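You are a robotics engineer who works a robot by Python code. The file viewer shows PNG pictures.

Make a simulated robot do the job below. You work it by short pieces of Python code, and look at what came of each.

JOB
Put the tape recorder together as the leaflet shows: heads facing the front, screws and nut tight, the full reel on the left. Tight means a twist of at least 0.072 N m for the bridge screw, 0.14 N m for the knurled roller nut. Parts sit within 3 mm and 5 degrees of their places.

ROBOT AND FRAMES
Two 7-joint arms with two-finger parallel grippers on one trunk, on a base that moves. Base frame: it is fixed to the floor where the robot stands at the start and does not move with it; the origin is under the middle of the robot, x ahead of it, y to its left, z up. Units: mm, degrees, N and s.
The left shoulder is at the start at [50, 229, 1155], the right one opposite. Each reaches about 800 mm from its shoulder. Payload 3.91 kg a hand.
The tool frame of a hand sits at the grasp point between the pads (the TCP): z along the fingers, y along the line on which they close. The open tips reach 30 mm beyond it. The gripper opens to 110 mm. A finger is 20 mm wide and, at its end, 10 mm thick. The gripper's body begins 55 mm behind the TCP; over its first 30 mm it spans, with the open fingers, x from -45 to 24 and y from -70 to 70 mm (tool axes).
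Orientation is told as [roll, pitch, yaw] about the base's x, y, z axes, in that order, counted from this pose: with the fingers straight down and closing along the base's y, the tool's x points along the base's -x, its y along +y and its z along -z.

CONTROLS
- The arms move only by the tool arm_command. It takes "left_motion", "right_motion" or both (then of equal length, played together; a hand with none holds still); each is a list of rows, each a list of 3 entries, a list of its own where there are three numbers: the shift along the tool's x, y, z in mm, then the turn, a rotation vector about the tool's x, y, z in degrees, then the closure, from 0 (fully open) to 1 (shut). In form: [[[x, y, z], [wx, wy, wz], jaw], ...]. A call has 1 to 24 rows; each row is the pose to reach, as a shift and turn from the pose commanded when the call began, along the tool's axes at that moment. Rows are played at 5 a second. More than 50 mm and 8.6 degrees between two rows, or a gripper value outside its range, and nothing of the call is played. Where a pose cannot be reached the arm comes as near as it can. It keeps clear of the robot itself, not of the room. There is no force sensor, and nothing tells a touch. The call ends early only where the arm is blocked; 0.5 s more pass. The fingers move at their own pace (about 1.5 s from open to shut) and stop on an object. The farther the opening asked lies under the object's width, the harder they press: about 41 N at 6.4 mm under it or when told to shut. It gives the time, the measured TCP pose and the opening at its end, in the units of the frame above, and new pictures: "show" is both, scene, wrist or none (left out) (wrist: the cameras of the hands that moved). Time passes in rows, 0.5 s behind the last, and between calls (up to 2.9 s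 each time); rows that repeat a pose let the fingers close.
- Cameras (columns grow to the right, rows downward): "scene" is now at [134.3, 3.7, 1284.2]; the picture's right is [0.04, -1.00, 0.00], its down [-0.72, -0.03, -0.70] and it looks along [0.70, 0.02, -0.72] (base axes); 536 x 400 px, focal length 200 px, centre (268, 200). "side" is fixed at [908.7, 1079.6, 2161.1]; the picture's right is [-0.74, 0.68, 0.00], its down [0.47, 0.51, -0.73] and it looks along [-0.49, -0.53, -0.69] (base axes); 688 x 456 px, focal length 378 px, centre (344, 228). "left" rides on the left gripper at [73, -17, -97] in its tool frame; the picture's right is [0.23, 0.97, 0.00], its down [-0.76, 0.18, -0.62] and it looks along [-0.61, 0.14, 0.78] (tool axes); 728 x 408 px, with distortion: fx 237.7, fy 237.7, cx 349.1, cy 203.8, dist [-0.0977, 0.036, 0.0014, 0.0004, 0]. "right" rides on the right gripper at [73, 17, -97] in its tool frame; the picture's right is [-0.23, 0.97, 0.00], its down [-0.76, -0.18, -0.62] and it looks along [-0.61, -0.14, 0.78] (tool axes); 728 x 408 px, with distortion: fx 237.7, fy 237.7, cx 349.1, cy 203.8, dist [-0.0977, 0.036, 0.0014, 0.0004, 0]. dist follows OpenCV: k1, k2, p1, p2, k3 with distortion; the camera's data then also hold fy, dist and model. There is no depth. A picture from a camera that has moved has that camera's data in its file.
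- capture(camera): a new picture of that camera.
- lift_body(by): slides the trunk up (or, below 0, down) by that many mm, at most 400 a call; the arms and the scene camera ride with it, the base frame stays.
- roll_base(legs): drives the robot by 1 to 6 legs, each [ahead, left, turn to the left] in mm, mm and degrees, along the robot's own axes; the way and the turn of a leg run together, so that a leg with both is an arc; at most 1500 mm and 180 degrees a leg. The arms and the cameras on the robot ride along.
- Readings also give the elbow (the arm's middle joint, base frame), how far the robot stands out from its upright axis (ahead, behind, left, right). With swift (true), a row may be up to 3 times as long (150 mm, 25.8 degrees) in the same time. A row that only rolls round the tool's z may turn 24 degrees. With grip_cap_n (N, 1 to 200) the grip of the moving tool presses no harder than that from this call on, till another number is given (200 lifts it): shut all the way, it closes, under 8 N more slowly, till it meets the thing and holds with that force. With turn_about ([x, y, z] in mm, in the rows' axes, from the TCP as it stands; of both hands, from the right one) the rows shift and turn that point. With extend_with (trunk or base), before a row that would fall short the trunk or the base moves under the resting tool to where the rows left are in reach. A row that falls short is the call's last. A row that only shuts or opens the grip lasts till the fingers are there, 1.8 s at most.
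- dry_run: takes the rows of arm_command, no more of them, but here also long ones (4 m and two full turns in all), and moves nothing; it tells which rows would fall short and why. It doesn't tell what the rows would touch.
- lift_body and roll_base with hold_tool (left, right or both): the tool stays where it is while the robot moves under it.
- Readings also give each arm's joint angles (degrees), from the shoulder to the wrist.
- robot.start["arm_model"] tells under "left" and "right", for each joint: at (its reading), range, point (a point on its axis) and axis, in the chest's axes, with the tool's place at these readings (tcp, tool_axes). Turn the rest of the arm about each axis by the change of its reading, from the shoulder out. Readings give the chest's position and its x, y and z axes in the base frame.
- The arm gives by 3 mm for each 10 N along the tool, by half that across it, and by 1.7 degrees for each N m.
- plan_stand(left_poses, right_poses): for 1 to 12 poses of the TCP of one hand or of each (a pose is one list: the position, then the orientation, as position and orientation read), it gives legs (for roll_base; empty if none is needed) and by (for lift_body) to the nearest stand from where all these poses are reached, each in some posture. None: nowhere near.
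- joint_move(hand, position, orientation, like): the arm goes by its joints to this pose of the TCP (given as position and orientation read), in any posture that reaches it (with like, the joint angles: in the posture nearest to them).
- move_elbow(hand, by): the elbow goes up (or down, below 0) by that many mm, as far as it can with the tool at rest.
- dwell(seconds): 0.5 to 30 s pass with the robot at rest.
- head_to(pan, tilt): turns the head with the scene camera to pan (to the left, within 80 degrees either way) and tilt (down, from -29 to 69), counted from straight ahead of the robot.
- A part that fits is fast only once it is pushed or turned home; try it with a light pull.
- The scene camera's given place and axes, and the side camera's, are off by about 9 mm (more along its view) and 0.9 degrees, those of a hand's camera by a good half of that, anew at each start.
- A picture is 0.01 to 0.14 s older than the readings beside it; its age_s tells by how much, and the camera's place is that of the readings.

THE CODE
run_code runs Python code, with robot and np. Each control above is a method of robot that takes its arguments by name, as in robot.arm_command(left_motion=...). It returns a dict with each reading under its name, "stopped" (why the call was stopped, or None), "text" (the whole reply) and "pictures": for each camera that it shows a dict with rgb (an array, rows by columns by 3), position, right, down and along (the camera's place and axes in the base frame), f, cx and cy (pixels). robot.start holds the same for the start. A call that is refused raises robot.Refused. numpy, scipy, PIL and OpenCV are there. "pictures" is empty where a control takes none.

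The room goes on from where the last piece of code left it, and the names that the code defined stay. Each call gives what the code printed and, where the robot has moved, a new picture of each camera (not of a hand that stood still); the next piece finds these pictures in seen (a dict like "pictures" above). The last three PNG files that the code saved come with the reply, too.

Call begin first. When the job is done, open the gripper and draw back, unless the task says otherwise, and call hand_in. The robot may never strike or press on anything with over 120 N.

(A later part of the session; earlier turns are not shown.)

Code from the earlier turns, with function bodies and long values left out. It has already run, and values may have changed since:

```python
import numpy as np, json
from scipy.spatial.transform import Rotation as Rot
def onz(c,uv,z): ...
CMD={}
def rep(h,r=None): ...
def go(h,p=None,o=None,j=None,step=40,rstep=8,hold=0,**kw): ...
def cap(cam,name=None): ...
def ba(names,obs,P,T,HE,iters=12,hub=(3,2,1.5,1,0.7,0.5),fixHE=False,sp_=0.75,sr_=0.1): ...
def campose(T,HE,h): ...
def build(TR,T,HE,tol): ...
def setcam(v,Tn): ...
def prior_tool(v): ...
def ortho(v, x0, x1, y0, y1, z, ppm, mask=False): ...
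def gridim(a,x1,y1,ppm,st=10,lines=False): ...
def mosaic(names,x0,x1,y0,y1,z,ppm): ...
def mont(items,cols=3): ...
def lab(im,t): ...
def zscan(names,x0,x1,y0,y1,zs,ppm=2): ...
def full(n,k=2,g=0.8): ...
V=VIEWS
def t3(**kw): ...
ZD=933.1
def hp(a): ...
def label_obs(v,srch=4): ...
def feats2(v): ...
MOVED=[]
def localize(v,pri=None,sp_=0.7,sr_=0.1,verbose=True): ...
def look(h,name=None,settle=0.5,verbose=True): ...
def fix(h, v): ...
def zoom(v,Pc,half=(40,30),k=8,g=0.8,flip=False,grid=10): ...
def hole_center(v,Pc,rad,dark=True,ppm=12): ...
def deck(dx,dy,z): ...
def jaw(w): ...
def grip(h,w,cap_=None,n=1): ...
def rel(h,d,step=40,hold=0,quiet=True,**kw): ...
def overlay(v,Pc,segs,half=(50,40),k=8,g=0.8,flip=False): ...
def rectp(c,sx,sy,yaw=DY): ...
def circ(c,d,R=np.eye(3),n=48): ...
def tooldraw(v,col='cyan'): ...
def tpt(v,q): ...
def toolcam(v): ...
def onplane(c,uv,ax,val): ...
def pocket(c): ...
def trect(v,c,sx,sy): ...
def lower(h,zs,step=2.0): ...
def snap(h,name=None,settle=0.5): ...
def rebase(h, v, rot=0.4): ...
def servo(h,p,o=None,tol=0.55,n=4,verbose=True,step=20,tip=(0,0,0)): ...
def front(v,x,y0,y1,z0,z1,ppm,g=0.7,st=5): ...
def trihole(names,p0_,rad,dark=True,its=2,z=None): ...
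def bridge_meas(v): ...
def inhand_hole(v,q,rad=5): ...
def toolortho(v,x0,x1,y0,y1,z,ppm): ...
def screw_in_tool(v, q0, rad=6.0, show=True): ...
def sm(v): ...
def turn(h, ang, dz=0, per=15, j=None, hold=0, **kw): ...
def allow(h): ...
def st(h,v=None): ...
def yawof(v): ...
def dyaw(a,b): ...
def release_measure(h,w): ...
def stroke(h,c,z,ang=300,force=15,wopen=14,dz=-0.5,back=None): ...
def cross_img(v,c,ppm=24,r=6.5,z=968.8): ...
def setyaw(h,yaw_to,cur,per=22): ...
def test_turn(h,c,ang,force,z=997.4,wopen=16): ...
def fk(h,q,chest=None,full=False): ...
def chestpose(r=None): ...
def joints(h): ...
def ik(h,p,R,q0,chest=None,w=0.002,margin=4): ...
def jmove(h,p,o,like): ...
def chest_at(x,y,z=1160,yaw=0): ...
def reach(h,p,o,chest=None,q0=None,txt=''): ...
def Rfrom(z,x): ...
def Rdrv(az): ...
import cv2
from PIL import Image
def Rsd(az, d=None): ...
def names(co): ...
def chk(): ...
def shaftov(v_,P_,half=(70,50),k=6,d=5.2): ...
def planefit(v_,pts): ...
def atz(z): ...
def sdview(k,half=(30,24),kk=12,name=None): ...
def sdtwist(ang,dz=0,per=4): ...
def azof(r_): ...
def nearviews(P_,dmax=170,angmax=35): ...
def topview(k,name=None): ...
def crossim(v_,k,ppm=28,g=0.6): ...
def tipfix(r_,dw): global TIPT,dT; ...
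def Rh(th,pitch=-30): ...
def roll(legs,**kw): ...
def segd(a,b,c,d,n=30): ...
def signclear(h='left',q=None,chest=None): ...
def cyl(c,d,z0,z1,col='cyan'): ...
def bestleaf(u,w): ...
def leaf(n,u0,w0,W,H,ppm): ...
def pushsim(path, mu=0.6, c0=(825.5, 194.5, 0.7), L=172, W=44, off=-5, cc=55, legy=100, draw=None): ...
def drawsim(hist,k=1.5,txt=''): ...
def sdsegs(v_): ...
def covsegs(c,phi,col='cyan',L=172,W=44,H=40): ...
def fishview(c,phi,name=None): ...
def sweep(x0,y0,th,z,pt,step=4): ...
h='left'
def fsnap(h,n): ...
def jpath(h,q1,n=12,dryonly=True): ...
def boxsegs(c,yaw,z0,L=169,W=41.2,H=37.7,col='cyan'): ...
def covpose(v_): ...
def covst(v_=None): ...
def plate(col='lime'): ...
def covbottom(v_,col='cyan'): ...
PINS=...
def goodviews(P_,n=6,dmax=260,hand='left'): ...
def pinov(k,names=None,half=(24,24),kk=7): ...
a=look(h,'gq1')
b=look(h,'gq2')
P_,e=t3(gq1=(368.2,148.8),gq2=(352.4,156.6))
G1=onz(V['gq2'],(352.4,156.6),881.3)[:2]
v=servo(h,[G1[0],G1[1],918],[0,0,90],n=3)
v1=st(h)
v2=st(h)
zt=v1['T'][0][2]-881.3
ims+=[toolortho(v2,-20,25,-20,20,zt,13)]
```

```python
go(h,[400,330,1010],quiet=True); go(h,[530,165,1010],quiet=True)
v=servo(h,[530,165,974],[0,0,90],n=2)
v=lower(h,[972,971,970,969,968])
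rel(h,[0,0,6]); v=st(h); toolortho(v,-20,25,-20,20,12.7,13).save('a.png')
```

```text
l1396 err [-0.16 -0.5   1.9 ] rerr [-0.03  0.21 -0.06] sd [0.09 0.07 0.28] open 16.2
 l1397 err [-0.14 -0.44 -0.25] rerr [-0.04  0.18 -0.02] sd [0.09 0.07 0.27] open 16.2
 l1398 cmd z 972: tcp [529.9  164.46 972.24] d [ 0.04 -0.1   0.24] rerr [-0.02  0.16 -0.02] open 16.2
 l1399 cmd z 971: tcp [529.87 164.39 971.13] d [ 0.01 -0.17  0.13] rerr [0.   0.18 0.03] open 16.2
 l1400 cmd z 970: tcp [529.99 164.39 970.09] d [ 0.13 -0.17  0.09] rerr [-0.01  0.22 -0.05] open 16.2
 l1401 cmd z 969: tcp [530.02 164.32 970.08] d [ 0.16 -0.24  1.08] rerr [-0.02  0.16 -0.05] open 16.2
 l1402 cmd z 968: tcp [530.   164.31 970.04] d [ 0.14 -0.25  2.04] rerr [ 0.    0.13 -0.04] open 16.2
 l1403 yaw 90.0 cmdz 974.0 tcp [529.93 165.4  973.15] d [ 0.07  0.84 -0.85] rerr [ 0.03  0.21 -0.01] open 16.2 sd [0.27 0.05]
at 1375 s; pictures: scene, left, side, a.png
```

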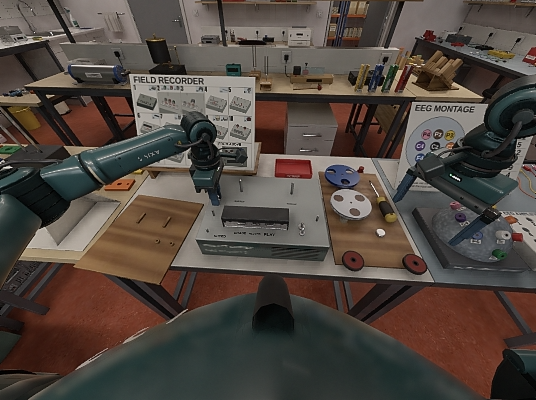

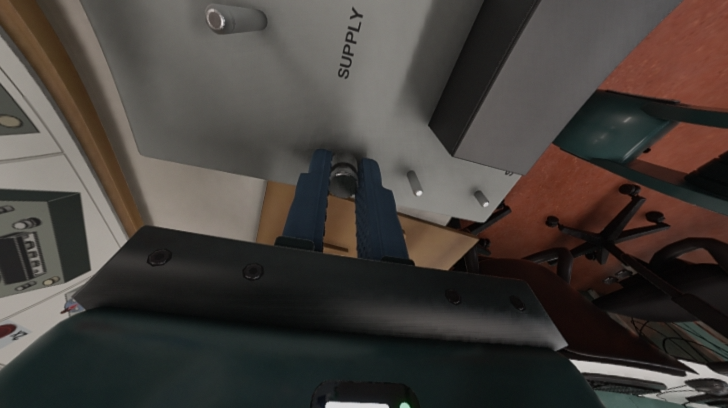

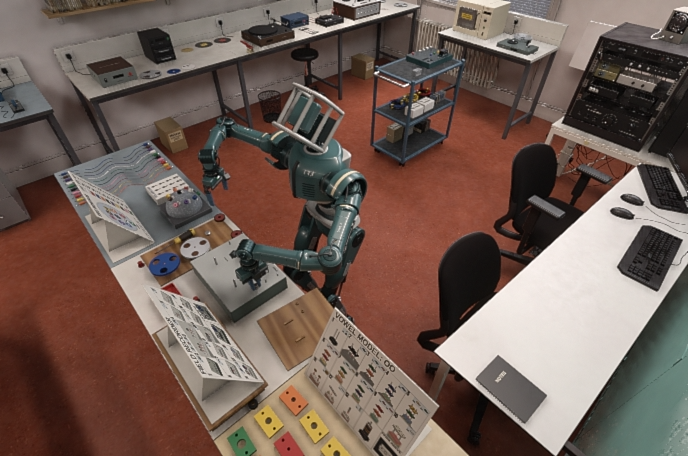

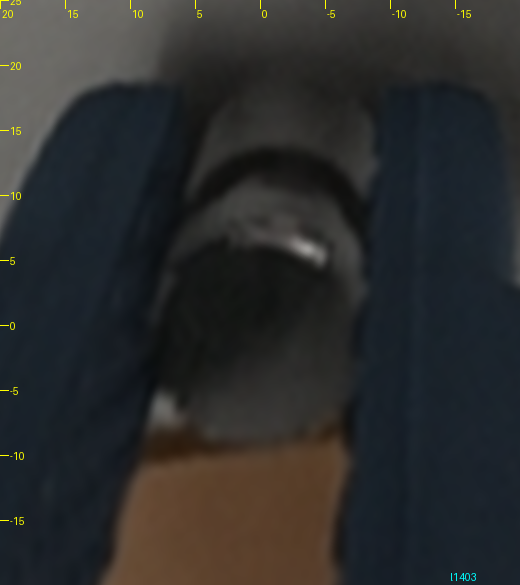

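```python
def pst(h,tip,xy,z0=ZD,v_=None):
    v_=v_ or look(h,verbose=False); c_=tpt(v_,tip)
    print(f" {v_['name']} off {np.round(c_[:2]-xy,2)} h {c_[2]-z0:.2f} lag {v_['T'][0][2]-CMD[h][0][2]:.2f} rerr {Rot.from_matrix(v_['T'][1]@CMD[h][1].T).as_rotvec(degrees=True)} sd {v_.get('sd',np.ones(3))[:3]} open {v_['open']}"); v_['h']=c_[2]-z0; v_['lag']=v_['T'][0][2]-CMD[h][0][2]; v_['off']=c_[:2]-xy; return v_
def descend(h,tip,xy,dzs,maxlag=2.2,z0=ZD):
    for dz in dzs:
        rel(h,[0,0,-dz],step=2); v_=pst(h,tip,xy,z0)
        if v_['lag']>maxlag: print('  contact'); break
    return v_
GT=np.array([-1.0,0.2,37.0]); xy=np.array(PINS['gL'][:2])
rel(h,[0,0,25]); v=servo(h,[xy[0],xy[1],957],[0,0,90],tip=GT,tol=0.5,n=5)
v=descend(h,GT,xy,[2,1,1,1,1,1,2,2])
```

```text
l1404 err [ 0.2   0.9  -1.22] rerr [ 0.01  0.22 -0.04] sd [0.08 0.08 0.13] open 16.2
 l1405 err [ 0.34 -1.11 -0.27] rerr [-0.03  0.25 -0.05] sd [0.09 0.08 0.14] open 16.2
 l1406 err [ 0.29 -0.02 -0.38] rerr [-0.01  0.24 -0.03] sd [0.08 0.07 0.13] open 16.2
 l1407 off [ 0.37 -0.06] h 22.01 lag 0.49 rerr [ 0.03  0.24 -0.02] sd [0.09 0.07 0.13] open 16.2
 l1408 off [ 0.4  -0.08] h 20.99 lag 0.47 rerr [ 0.04  0.22 -0.05] sd [0.09 0.08 0.14] open 16.2
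 l1409 off [-0.37 -0.06] h 19.74 lag 0.22 rerr [-0.03  0.23 -0.04] sd [0.09 0.09 0.14] open 16.2
 l1410 off [-0.36 -0.01] h 18.67 lag 0.15 rerr [ 0.04  0.24 -0.04] sd [0.08 0.07 0.12] open 16.2
 l1411 off [ 0.3  -0.36] h 17.53 lag 0.01 rerr [ 0.01  0.27 -0.08] sd [0.09 0.08 0.14] open 16.2
 l1412 off [ 0.28 -0.34] h 16.38 lag -0.14 rerr [ 0.01  0.26 -0.04] sd [0.08 0.07 0.12] open 16.2
 l1413 off [ 0.09 -0.46] h 14.86 lag 0.34 rerr [ 0.01  0.26 -0.07] sd [0.08 0.08 0.13] open 16.2
 l1414 off [ 0.03 -0.46] h 12.68 lag 0.16 rerr [-0.01  0.25 -0.07] sd [0.08 0.08 0.14] open 16.2
at 1387 s; pictures: scene, left, side
```

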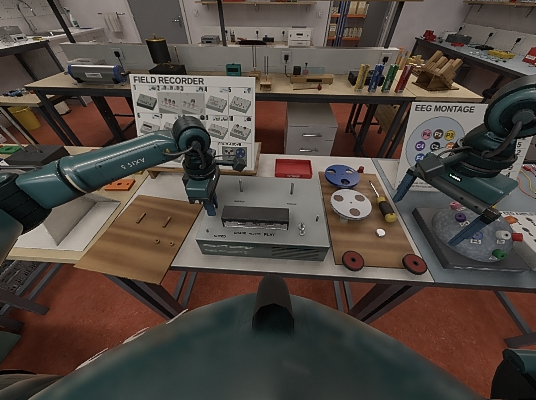

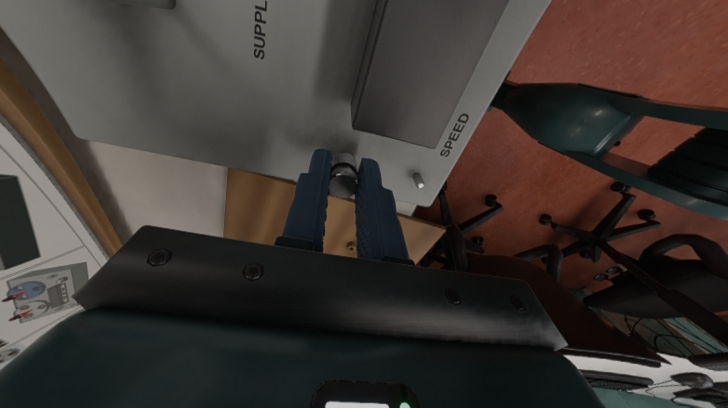

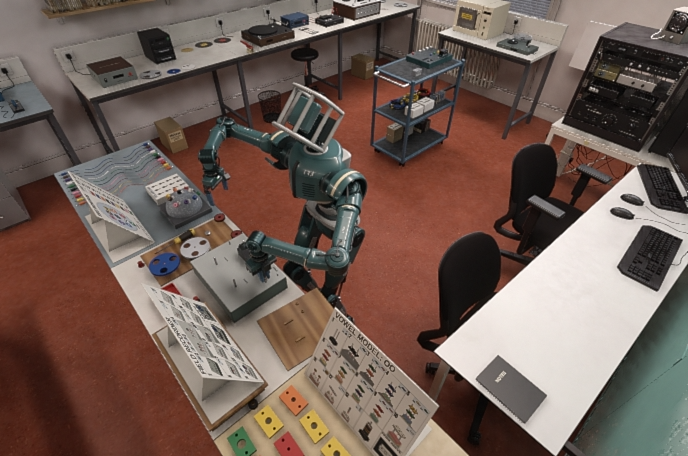

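```python
v=descend(h,GT,xy,[3,3,2,2,2,1,1,1,1,1,1],maxlag=4.3)
print('pull'); rel(h,[0,0,round(v['lag'])],step=2); pst(h,GT,xy); rel(h,[0,0,1]); pst(h,GT,xy); rel(h,[0,0,1]); v=pst(h,GT,xy)
toolortho(v,-20,25,-20,20,12.7,13).save('a.png')
```

```text
l1415 off [-0.04 -0.44] h 9.96 lag 0.44 rerr [ 0.03  0.26 -0.03] sd [0.09 0.08 0.14] open 16.2
 l1416 off [ 0.29 -0.33] h 7.33 lag 0.81 rerr [ 0.09  0.26 -0.03] sd [0.08 0.07 0.13] open 16.2
 l1417 off [ 0.21 -0.34] h 5.33 lag 0.81 rerr [ 0.03  0.2  -0.05] sd [0.08 0.07 0.12] open 16.2
 l1418 off [ 0.29 -0.3 ] h 3.09 lag 0.57 rerr [-0.02  0.27 -0.04] sd [0.08 0.07 0.13] open 16.2
 l1419 off [ 0.34 -0.3 ] h 0.70 lag 0.18 rerr [ 0.01  0.22 -0.05] sd [0.08 0.07 0.13] open 16.2
 l1420 off [ 0.32 -0.26] h -0.43 lag 0.05 rerr [ 0.01  0.23 -0.04] sd [0.08 0.07 0.12] open 16.2
 l1421 off [ 0.31 -0.3 ] h -0.34 lag 1.14 rerr [ 0.04  0.2  -0.05] sd [0.08 0.07 0.13] open 16.2
 l1422 off [ 0.04 -0.11] h -0.44 lag 2.05 rerr [ 0.04  0.16 -0.04] sd [0.08 0.07 0.13] open 16.2
 l1423 off [ 0.06 -0.11] h -0.44 lag 3.04 rerr [ 0.03  0.2  -0.08] sd [0.08 0.07 0.13] open 16.2
 l1424 off [ 0.06 -0.12] h -0.47 lag 4.01 rerr [ 0.02  0.21 -0.04] sd [0.09 0.08 0.15] open 16.2
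 l1425 off [ 0.06 -0.1 ] h -0.42 lag 5.06 rerr [ 0.1   0.17 -0.07] sd [0.08 0.07 0.13] open 16.2
  contact
pull
 l1426 off [ 0.02 -0.08] h -0.48 lag 0.00 rerr [ 0.14  0.26 -0.07] sd [0.07 0.07 0.13] open 16.2
 l1427 off [ 0.01 -0.08] h -0.46 lag -0.98 rerr [ 0.08  0.3  -0.08] sd [0.08 0.07 0.13] open 16.2
 l1428 off [ 0.   -0.09] h -0.53 lag -2.05 rerr [ 0.03  0.31 -0.08] sd [0.08 0.07 0.13] open 16.2
at 1401 s; pictures: scene, left, side, a.png
```

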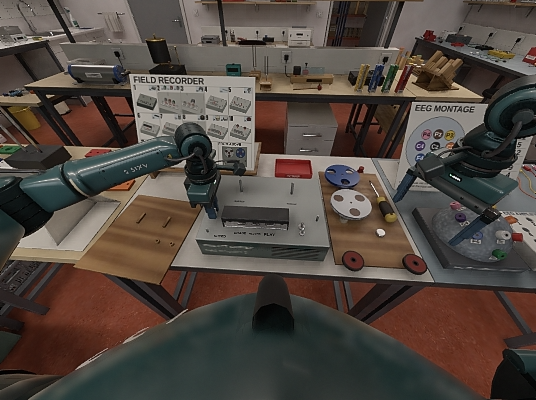

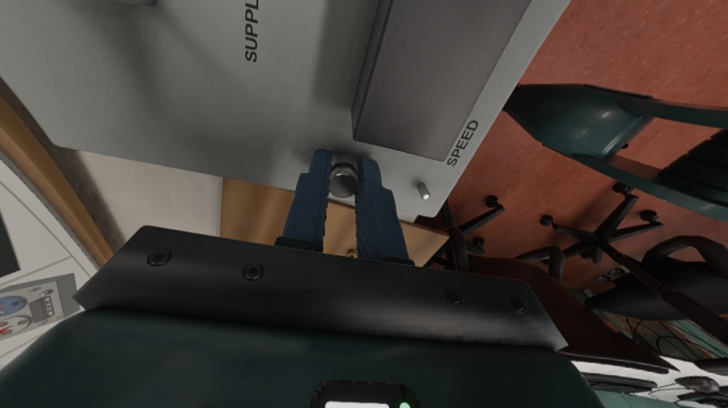

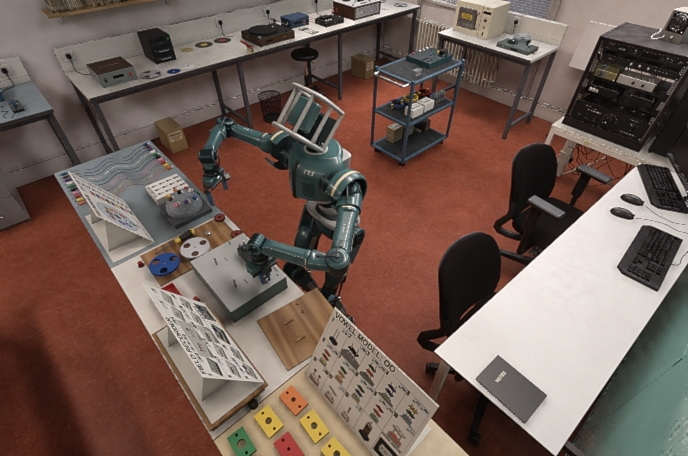

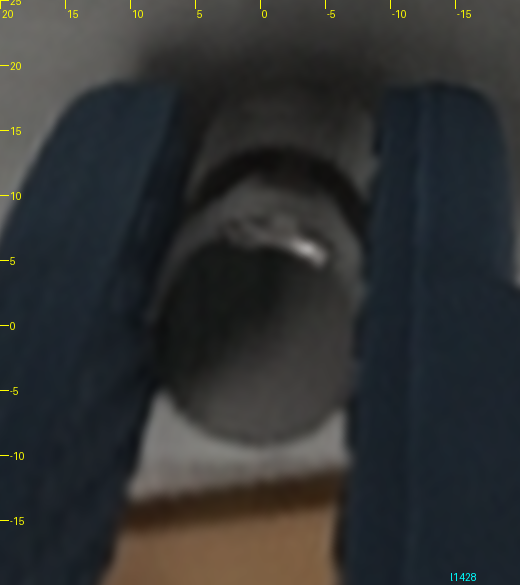

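```python
rel(h,[0,0,-2]); grip(h,32,n=2); rel(h,[0,0,45],step=12); a=look(h,'g1done',verbose=False)
MOVED.append((np.array([472,154,934]),np.array([495,177,965])))
go(h,[500,330,1000],[0,0,85],j=0,quiet=True); b=look(h,'bd1')
i1=lab(gridim(ortho(b,300,700,220,540,857.3,2.2),700,540,2.2,40),'now'); i2=lab(gridim(ortho(V['l1323'],300,700,220,540,857.3,2.2),700,540,2.2,40),'orig')
mont([i1,i2],2).save('a.png')
```

```text
bd1: 20 feats (13 ok), 0 labels []; tcp [ 499.26  331.64 1000.06] o [ 0.23  0.19 85.15] d=[ 0.44 -0.38  0.62 -0.01  0.01 -0.01] sd=[0.56 0.45 0.34] vs cmd [-0.74  1.64  0.06]
at 1406 s; pictures: scene, left, side, a.png
```

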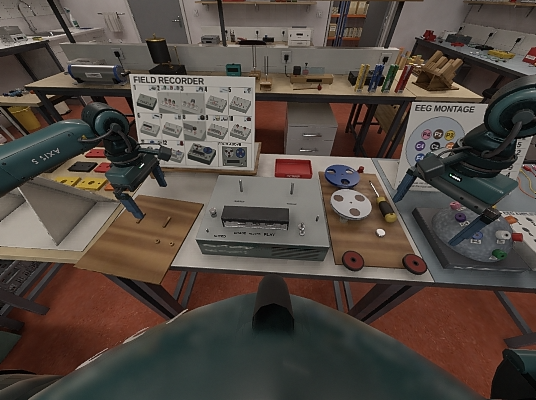

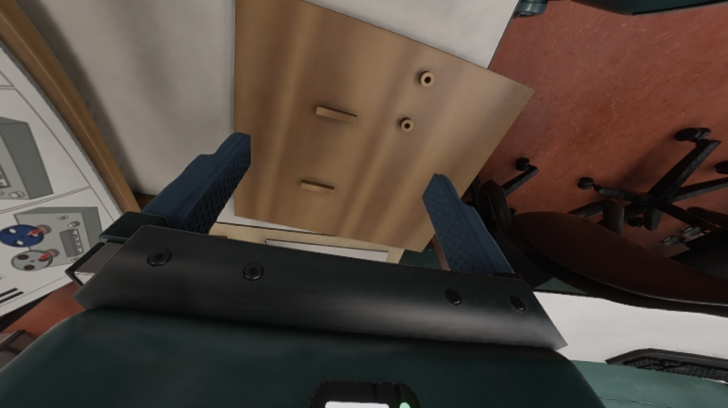

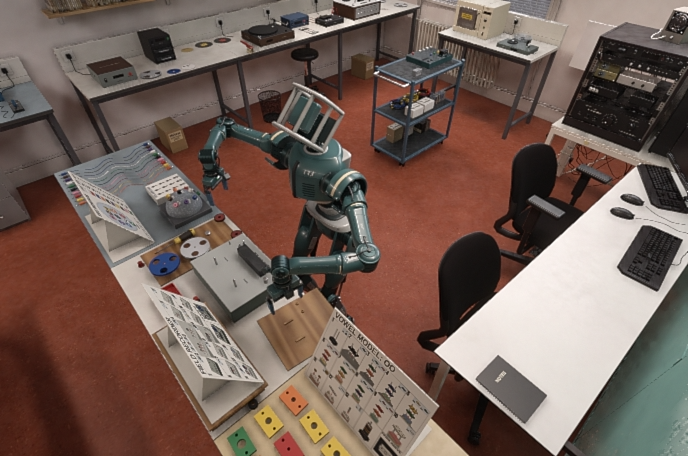

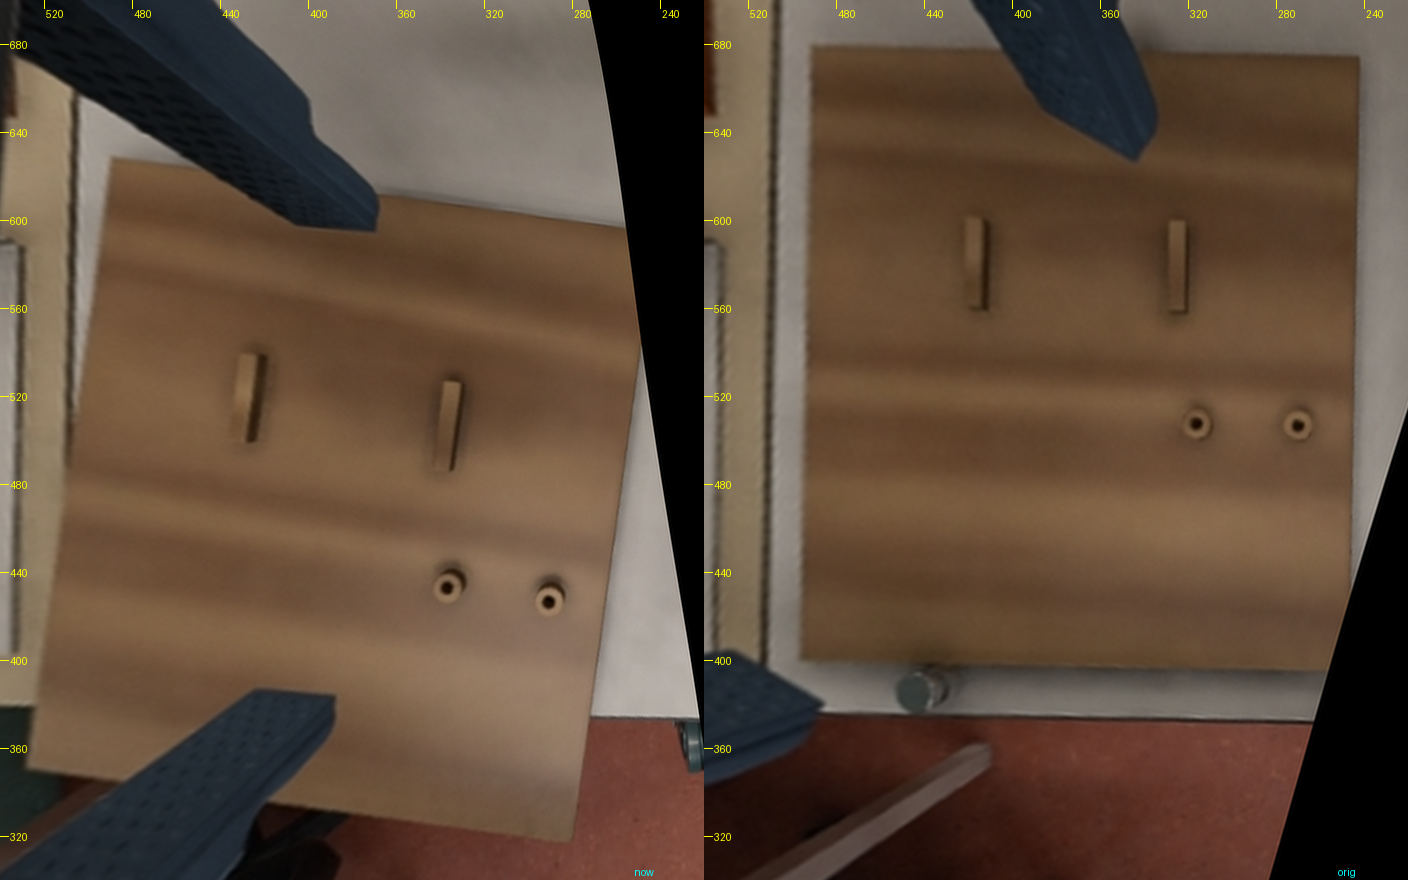

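```python
v=look('left','bd0')
print(v['T'])
a=ortho(v,280,720,200,560,857.3,2.2)
gridim(a,720,560,2.2,20).save('a.png')
Image.fromarray(v['rgb']).save('b.png')
a=ortho(V['l1323'],280,720,200,560,857.3,2.2)
gridim(a,720,560,2.2,20).save('c.png')
```

```text
bd0: 19 feats (15 ok), 0 labels []; tcp [499.19 331.75 999.92] o [ 0.2   0.19 85.15] d=[ 0.36 -0.17  0.44 -0.01 -0.01 -0.02] sd=[0.55 0.44 0.35] vs cmd [-0.81  1.75 -0.08]
(array([499.19, 331.75, 999.92]), array([[-0.08, -1.  , -0.  ],
       [-1.  ,  0.08, -0.  ],
       [ 0.  ,  0.  , -1.  ]]))
at 1406 s; pictures: scene, side, a.png, b.png, c.png
```

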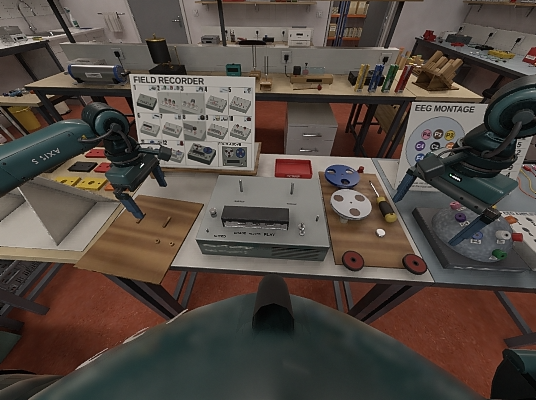

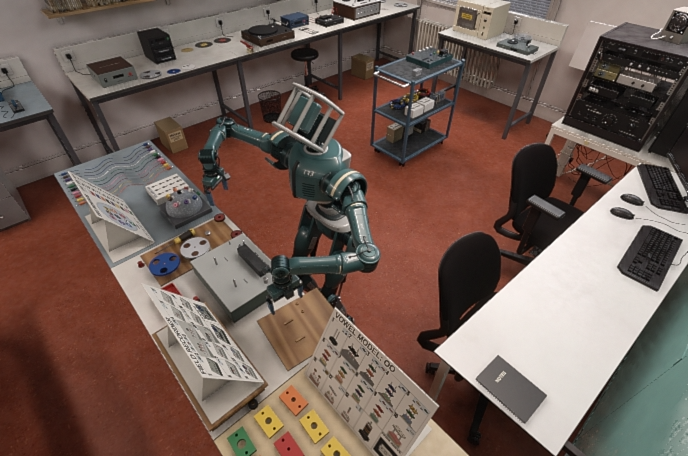

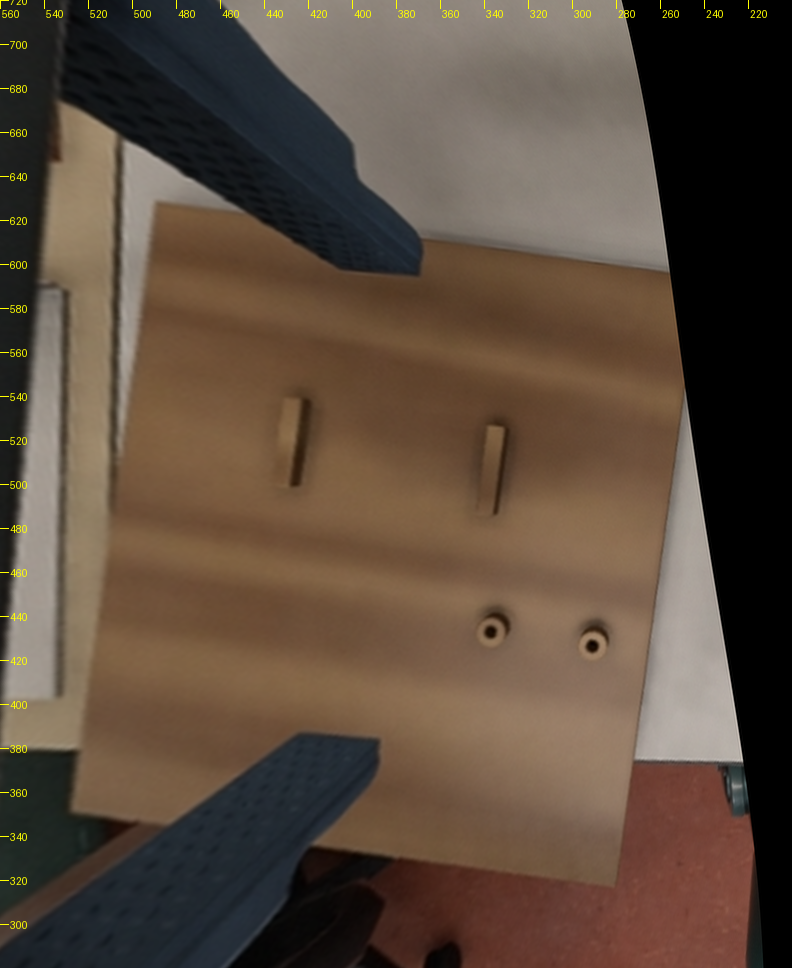

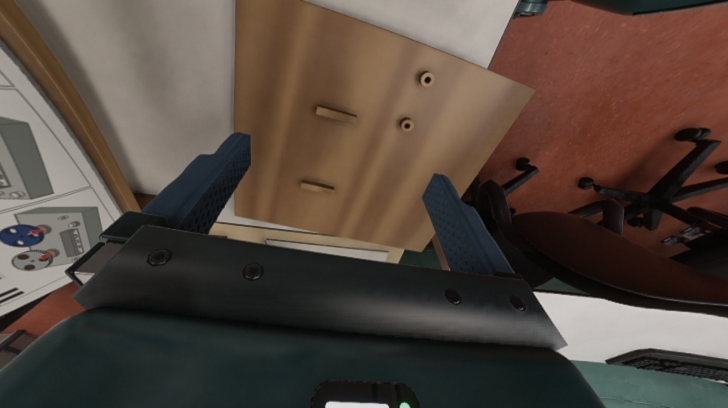

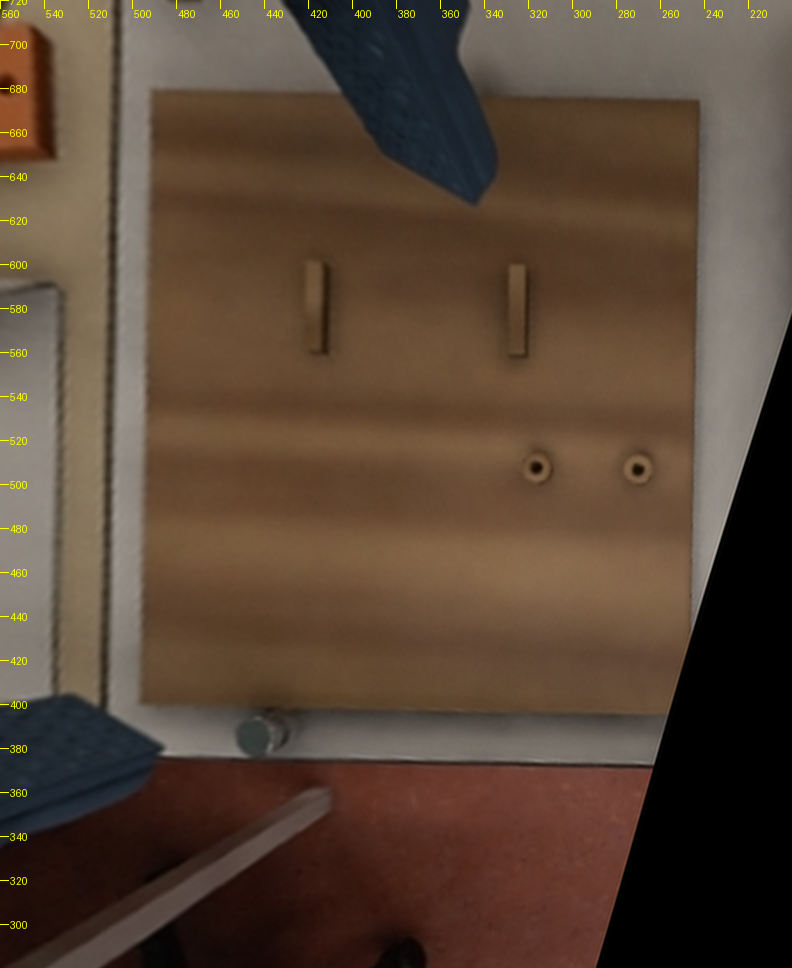

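```python
chk()
go('left',[507,335,960],[0,0,-7.5],j=jaw(34),quiet=False)
v=servo('left',[507,335,915],[0,0,-7.5])
a=ortho(v,440,580,270,400,865,6)
gridim(a,580,400,6,10).save('a.png')
Image.fromarray(v['rgb']).save('b.png')
```

```text
left t=1409.1 p=[506.1 335.  958.6] o=[-0.2 -0.2 -7.6] open=40.5 err=[-0.9  0.  -1.4] rerr=[-0.22 -0.17 -0.1 ] stop=None
 l1429 err [ 0.13 -0.36  0.21] rerr [-0.25 -0.1   0.04] sd [0.55 0.58 0.52] open 33.9
at 1411 s; pictures: scene, left, side, a.png, b.png
```

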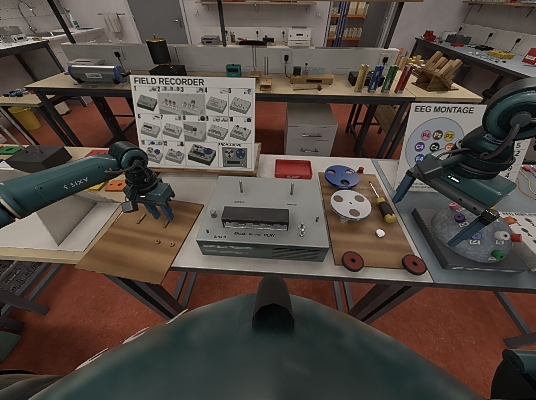

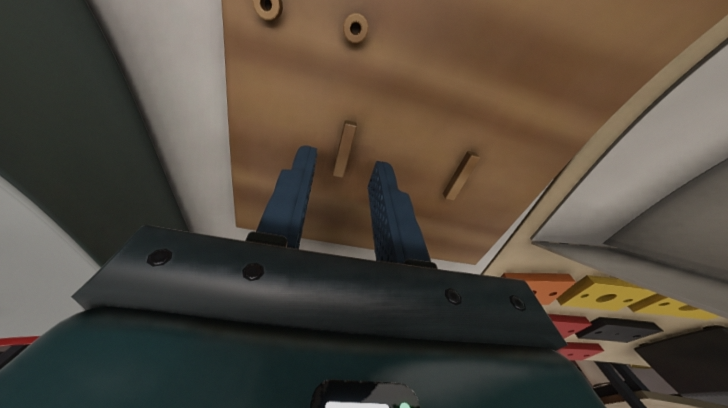

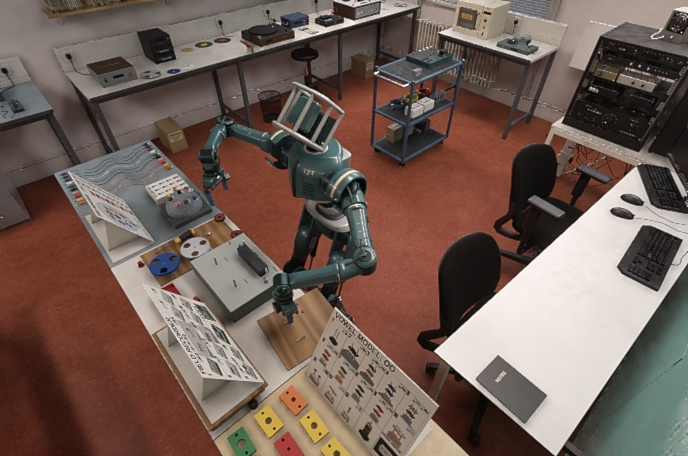

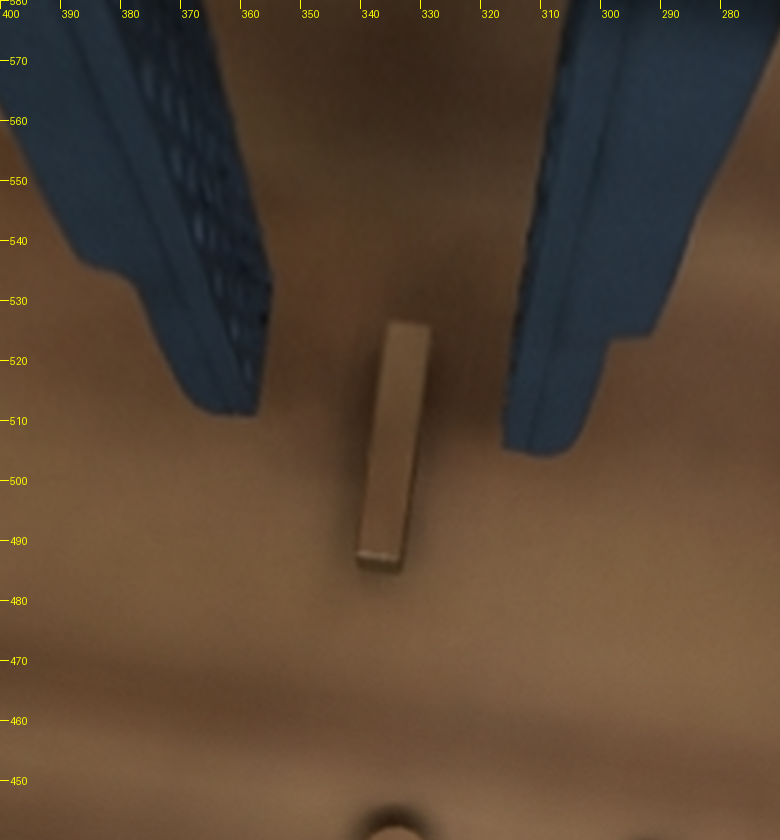

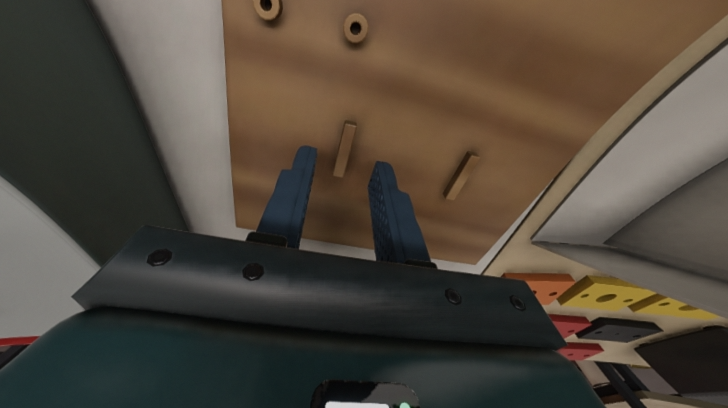

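```python
go('left',[507,334.5,890.5],[0,0,-8],step=8,quiet=True)
v=look('left')
grip('left',0,30,2); rep('left')
go('left',[532,330.5,890.5],[0,0,-5.5],step=5,quiet=False)
v=look('left')
a=ortho(v,280,720,200,560,857.3,2.2)
gridim(a,720,560,2.2,20).save('a.png')
```

```text
l1430: 2 feats (1 ok), 0 labels []; tcp [505.99 333.89 890.64] o [-0.36 -0.09 -8.04] d=[ 0.42 -0.27  0.06 -0.   -0.01 -0.04] sd=[0.58 0.61 0.56] vs cmd [-1.01 -0.61  0.14]
left t=1414.3 p=[505.9 334.6 890.4] o=[-0.4 -0.2 -7.9] open=8.0 err=[-1.1  0.1 -0.1] rerr=[-0.42 -0.14  0.1 ] stop=None
left t=1415.8 p=[530.8 331.6 890.2] o=[-0.1  0.2 -5.5] open=8.0 err=[-1.2  1.1 -0.3] rerr=[-0.08  0.21  0.  ] stop=None
l1431: 4 feats (2 ok), 0 labels []; tcp [530.9  331.27 890.51] o [-0.13  0.22 -5.61] d=[ 0.52 -0.51 -0.32 -0.02 -0.   -0.05] sd=[0.54 0.61 0.51] vs cmd [-1.1   0.77  0.01]
at 1416 s; pictures: scene, left, side, a.png
```

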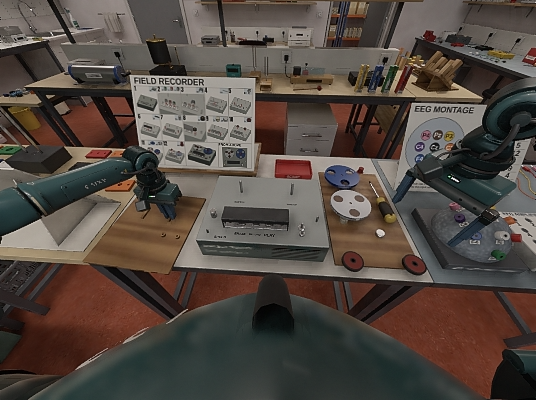

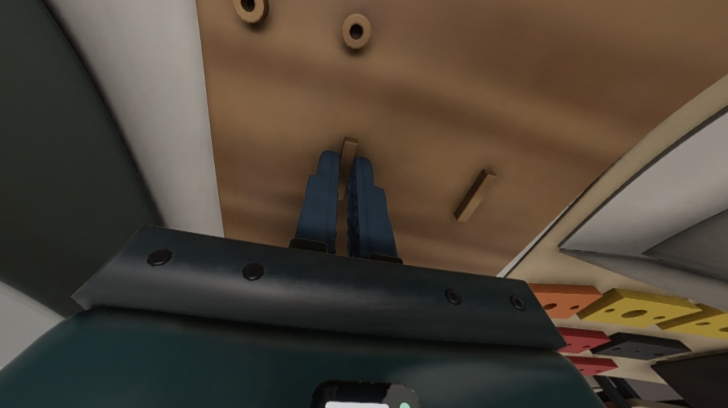

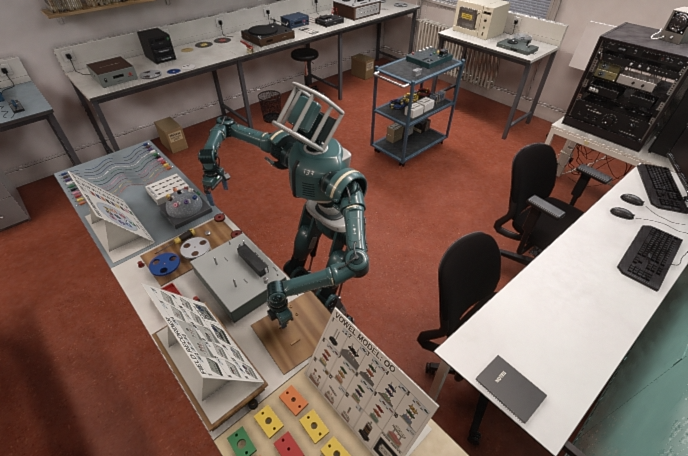

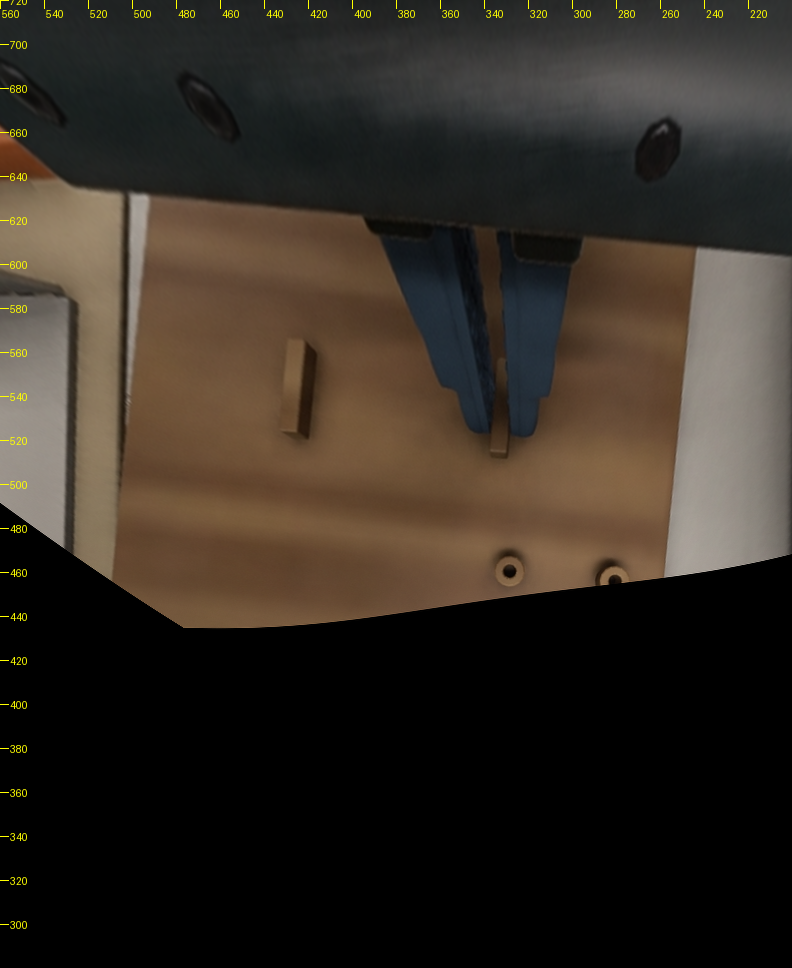

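```python
go('left',[579,323,890.5],[0,0,-0.8],step=6,quiet=False)
grip('left',34,None,1)
go('left',[579,323,960],quiet=True)
go('left',[540,340,1010],[0,0,30],quiet=True)
v=look('left','bd1')
a=ortho(v,280,720,200,560,857.3,2.2); b=ortho(V['l1323'],280,720,200,560,857.3,2.2)
gridim(a,720,560,2.2,20).save('a.png')
gridim(((a.astype(int)+b)//2).astype(np.uint8),720,560,2.2,20).save('b.png')
```

```text
left t=1418.3 p=[578.5 324.6 890.5] o=[-0.1  0.4 -1. ] open=8.0 err=[-0.5  1.6  0. ] rerr=[-0.09  0.4  -0.2 ] stop=None
bd1: 20 feats (9 ok), 0 labels []; tcp [ 539.83  340.57 1010.38] o [ 0.17  0.16 29.89] d=[-0.21 -0.65  0.32 -0.04 -0.01 -0.01] sd=[0.48 0.39 0.35] vs cmd [-0.17  0.57  0.38]
at 1422 s; pictures: scene, left, side, a.png, b.png
```

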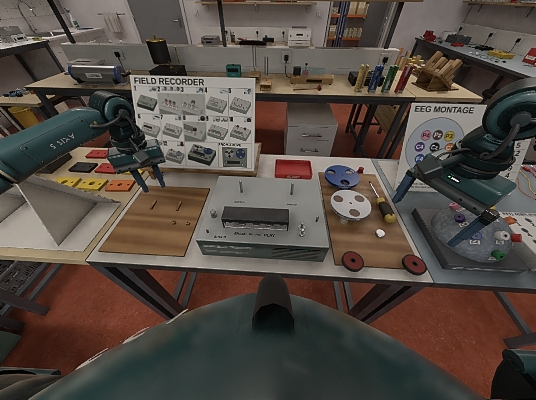

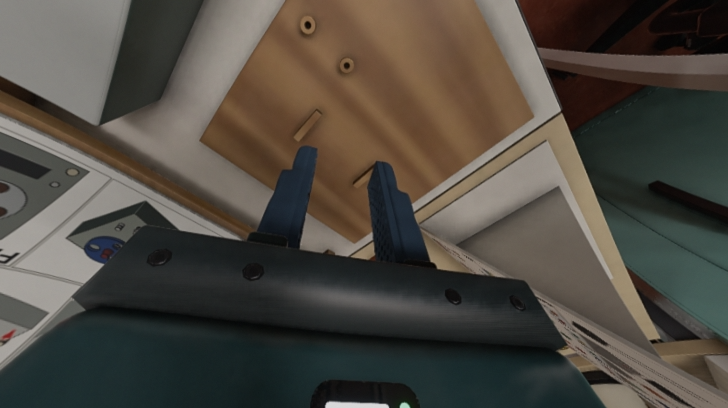

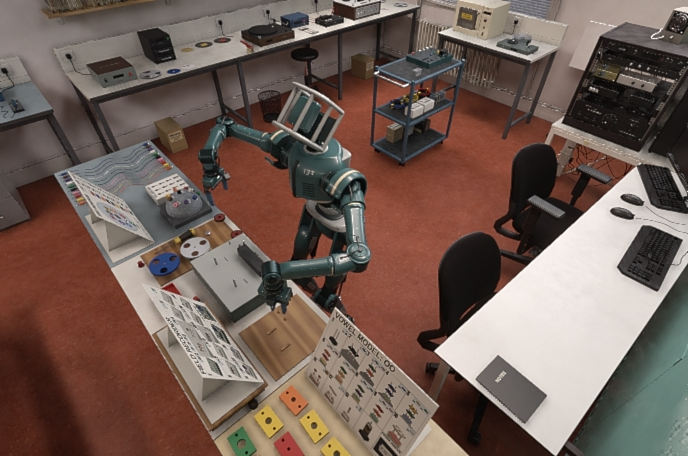

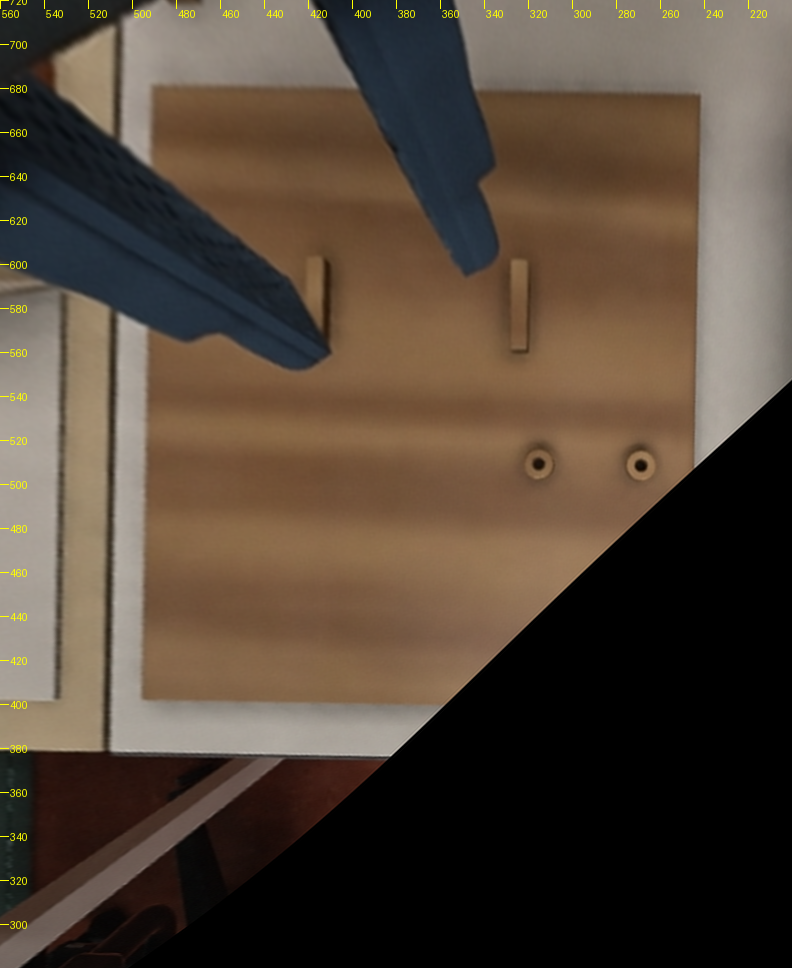

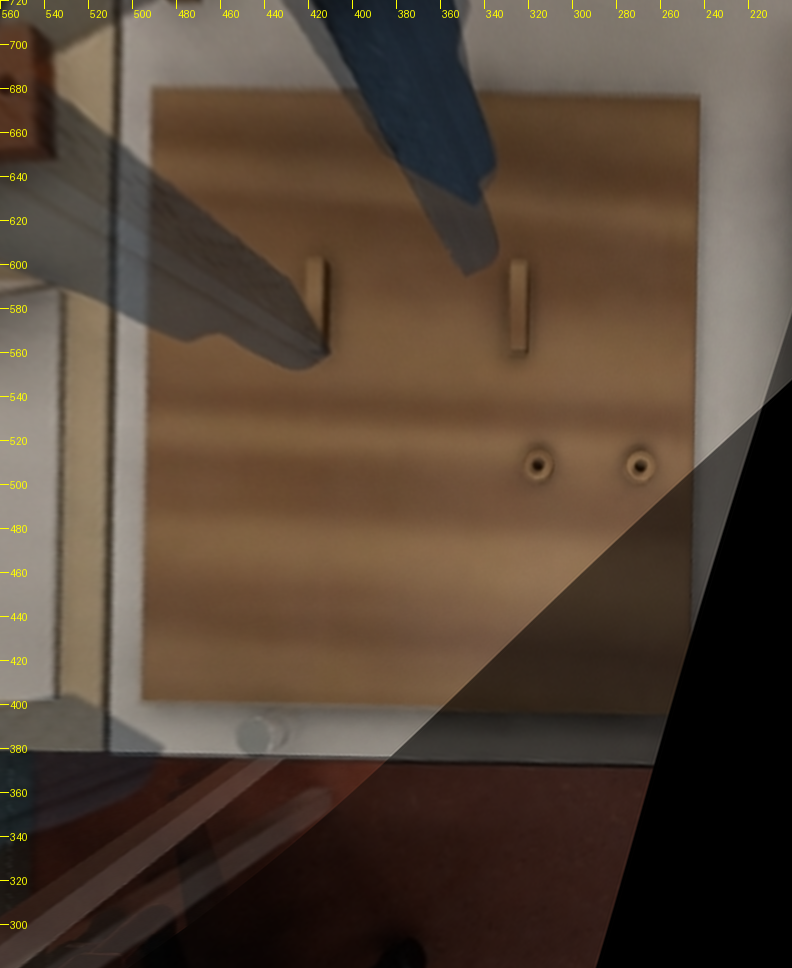

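```python
c=cap('side','sd2')
def floorim(c,x0,x1,y0,y1,z,ppm):
    xs=x1-(np.arange(int((x1-x0)*ppm))+.5)/ppm; ys=y1-(np.arange(int((y1-y0)*ppm))+.5)/ppm
    X,Y=np.meshgrid(xs,ys,indexing='ij'); P=np.stack([X,Y,np.full_like(X,z)],-1)-np.array(c['position'])
    d=P@np.array(c['along']); u=c['cx']+c['f']*(P@np.array(c['right']))/np.maximum(d,1); w=c['cy']+c['f']*(P@np.array(c['down']))/np.maximum(d,1)
    return cv2.remap(c['rgb'],u.astype(np.float32),w.astype(np.float32),cv2.INTER_CUBIC)
gridim(floorim(c,-1500,2500,-3000,1500,0,0.22),2500,1500,0.22,200).save('a.png')
gridim(floorim(c,-1500,2500,-3000,1500,850,0.22),2500,1500,0.22,200).save('b.png')
Image.fromarray(c['rgb']).resize((1376,912),Image.BICUBIC).save('c.png')
```

```text
at 1422 s; pictures: a.png, b.png, c.png
```

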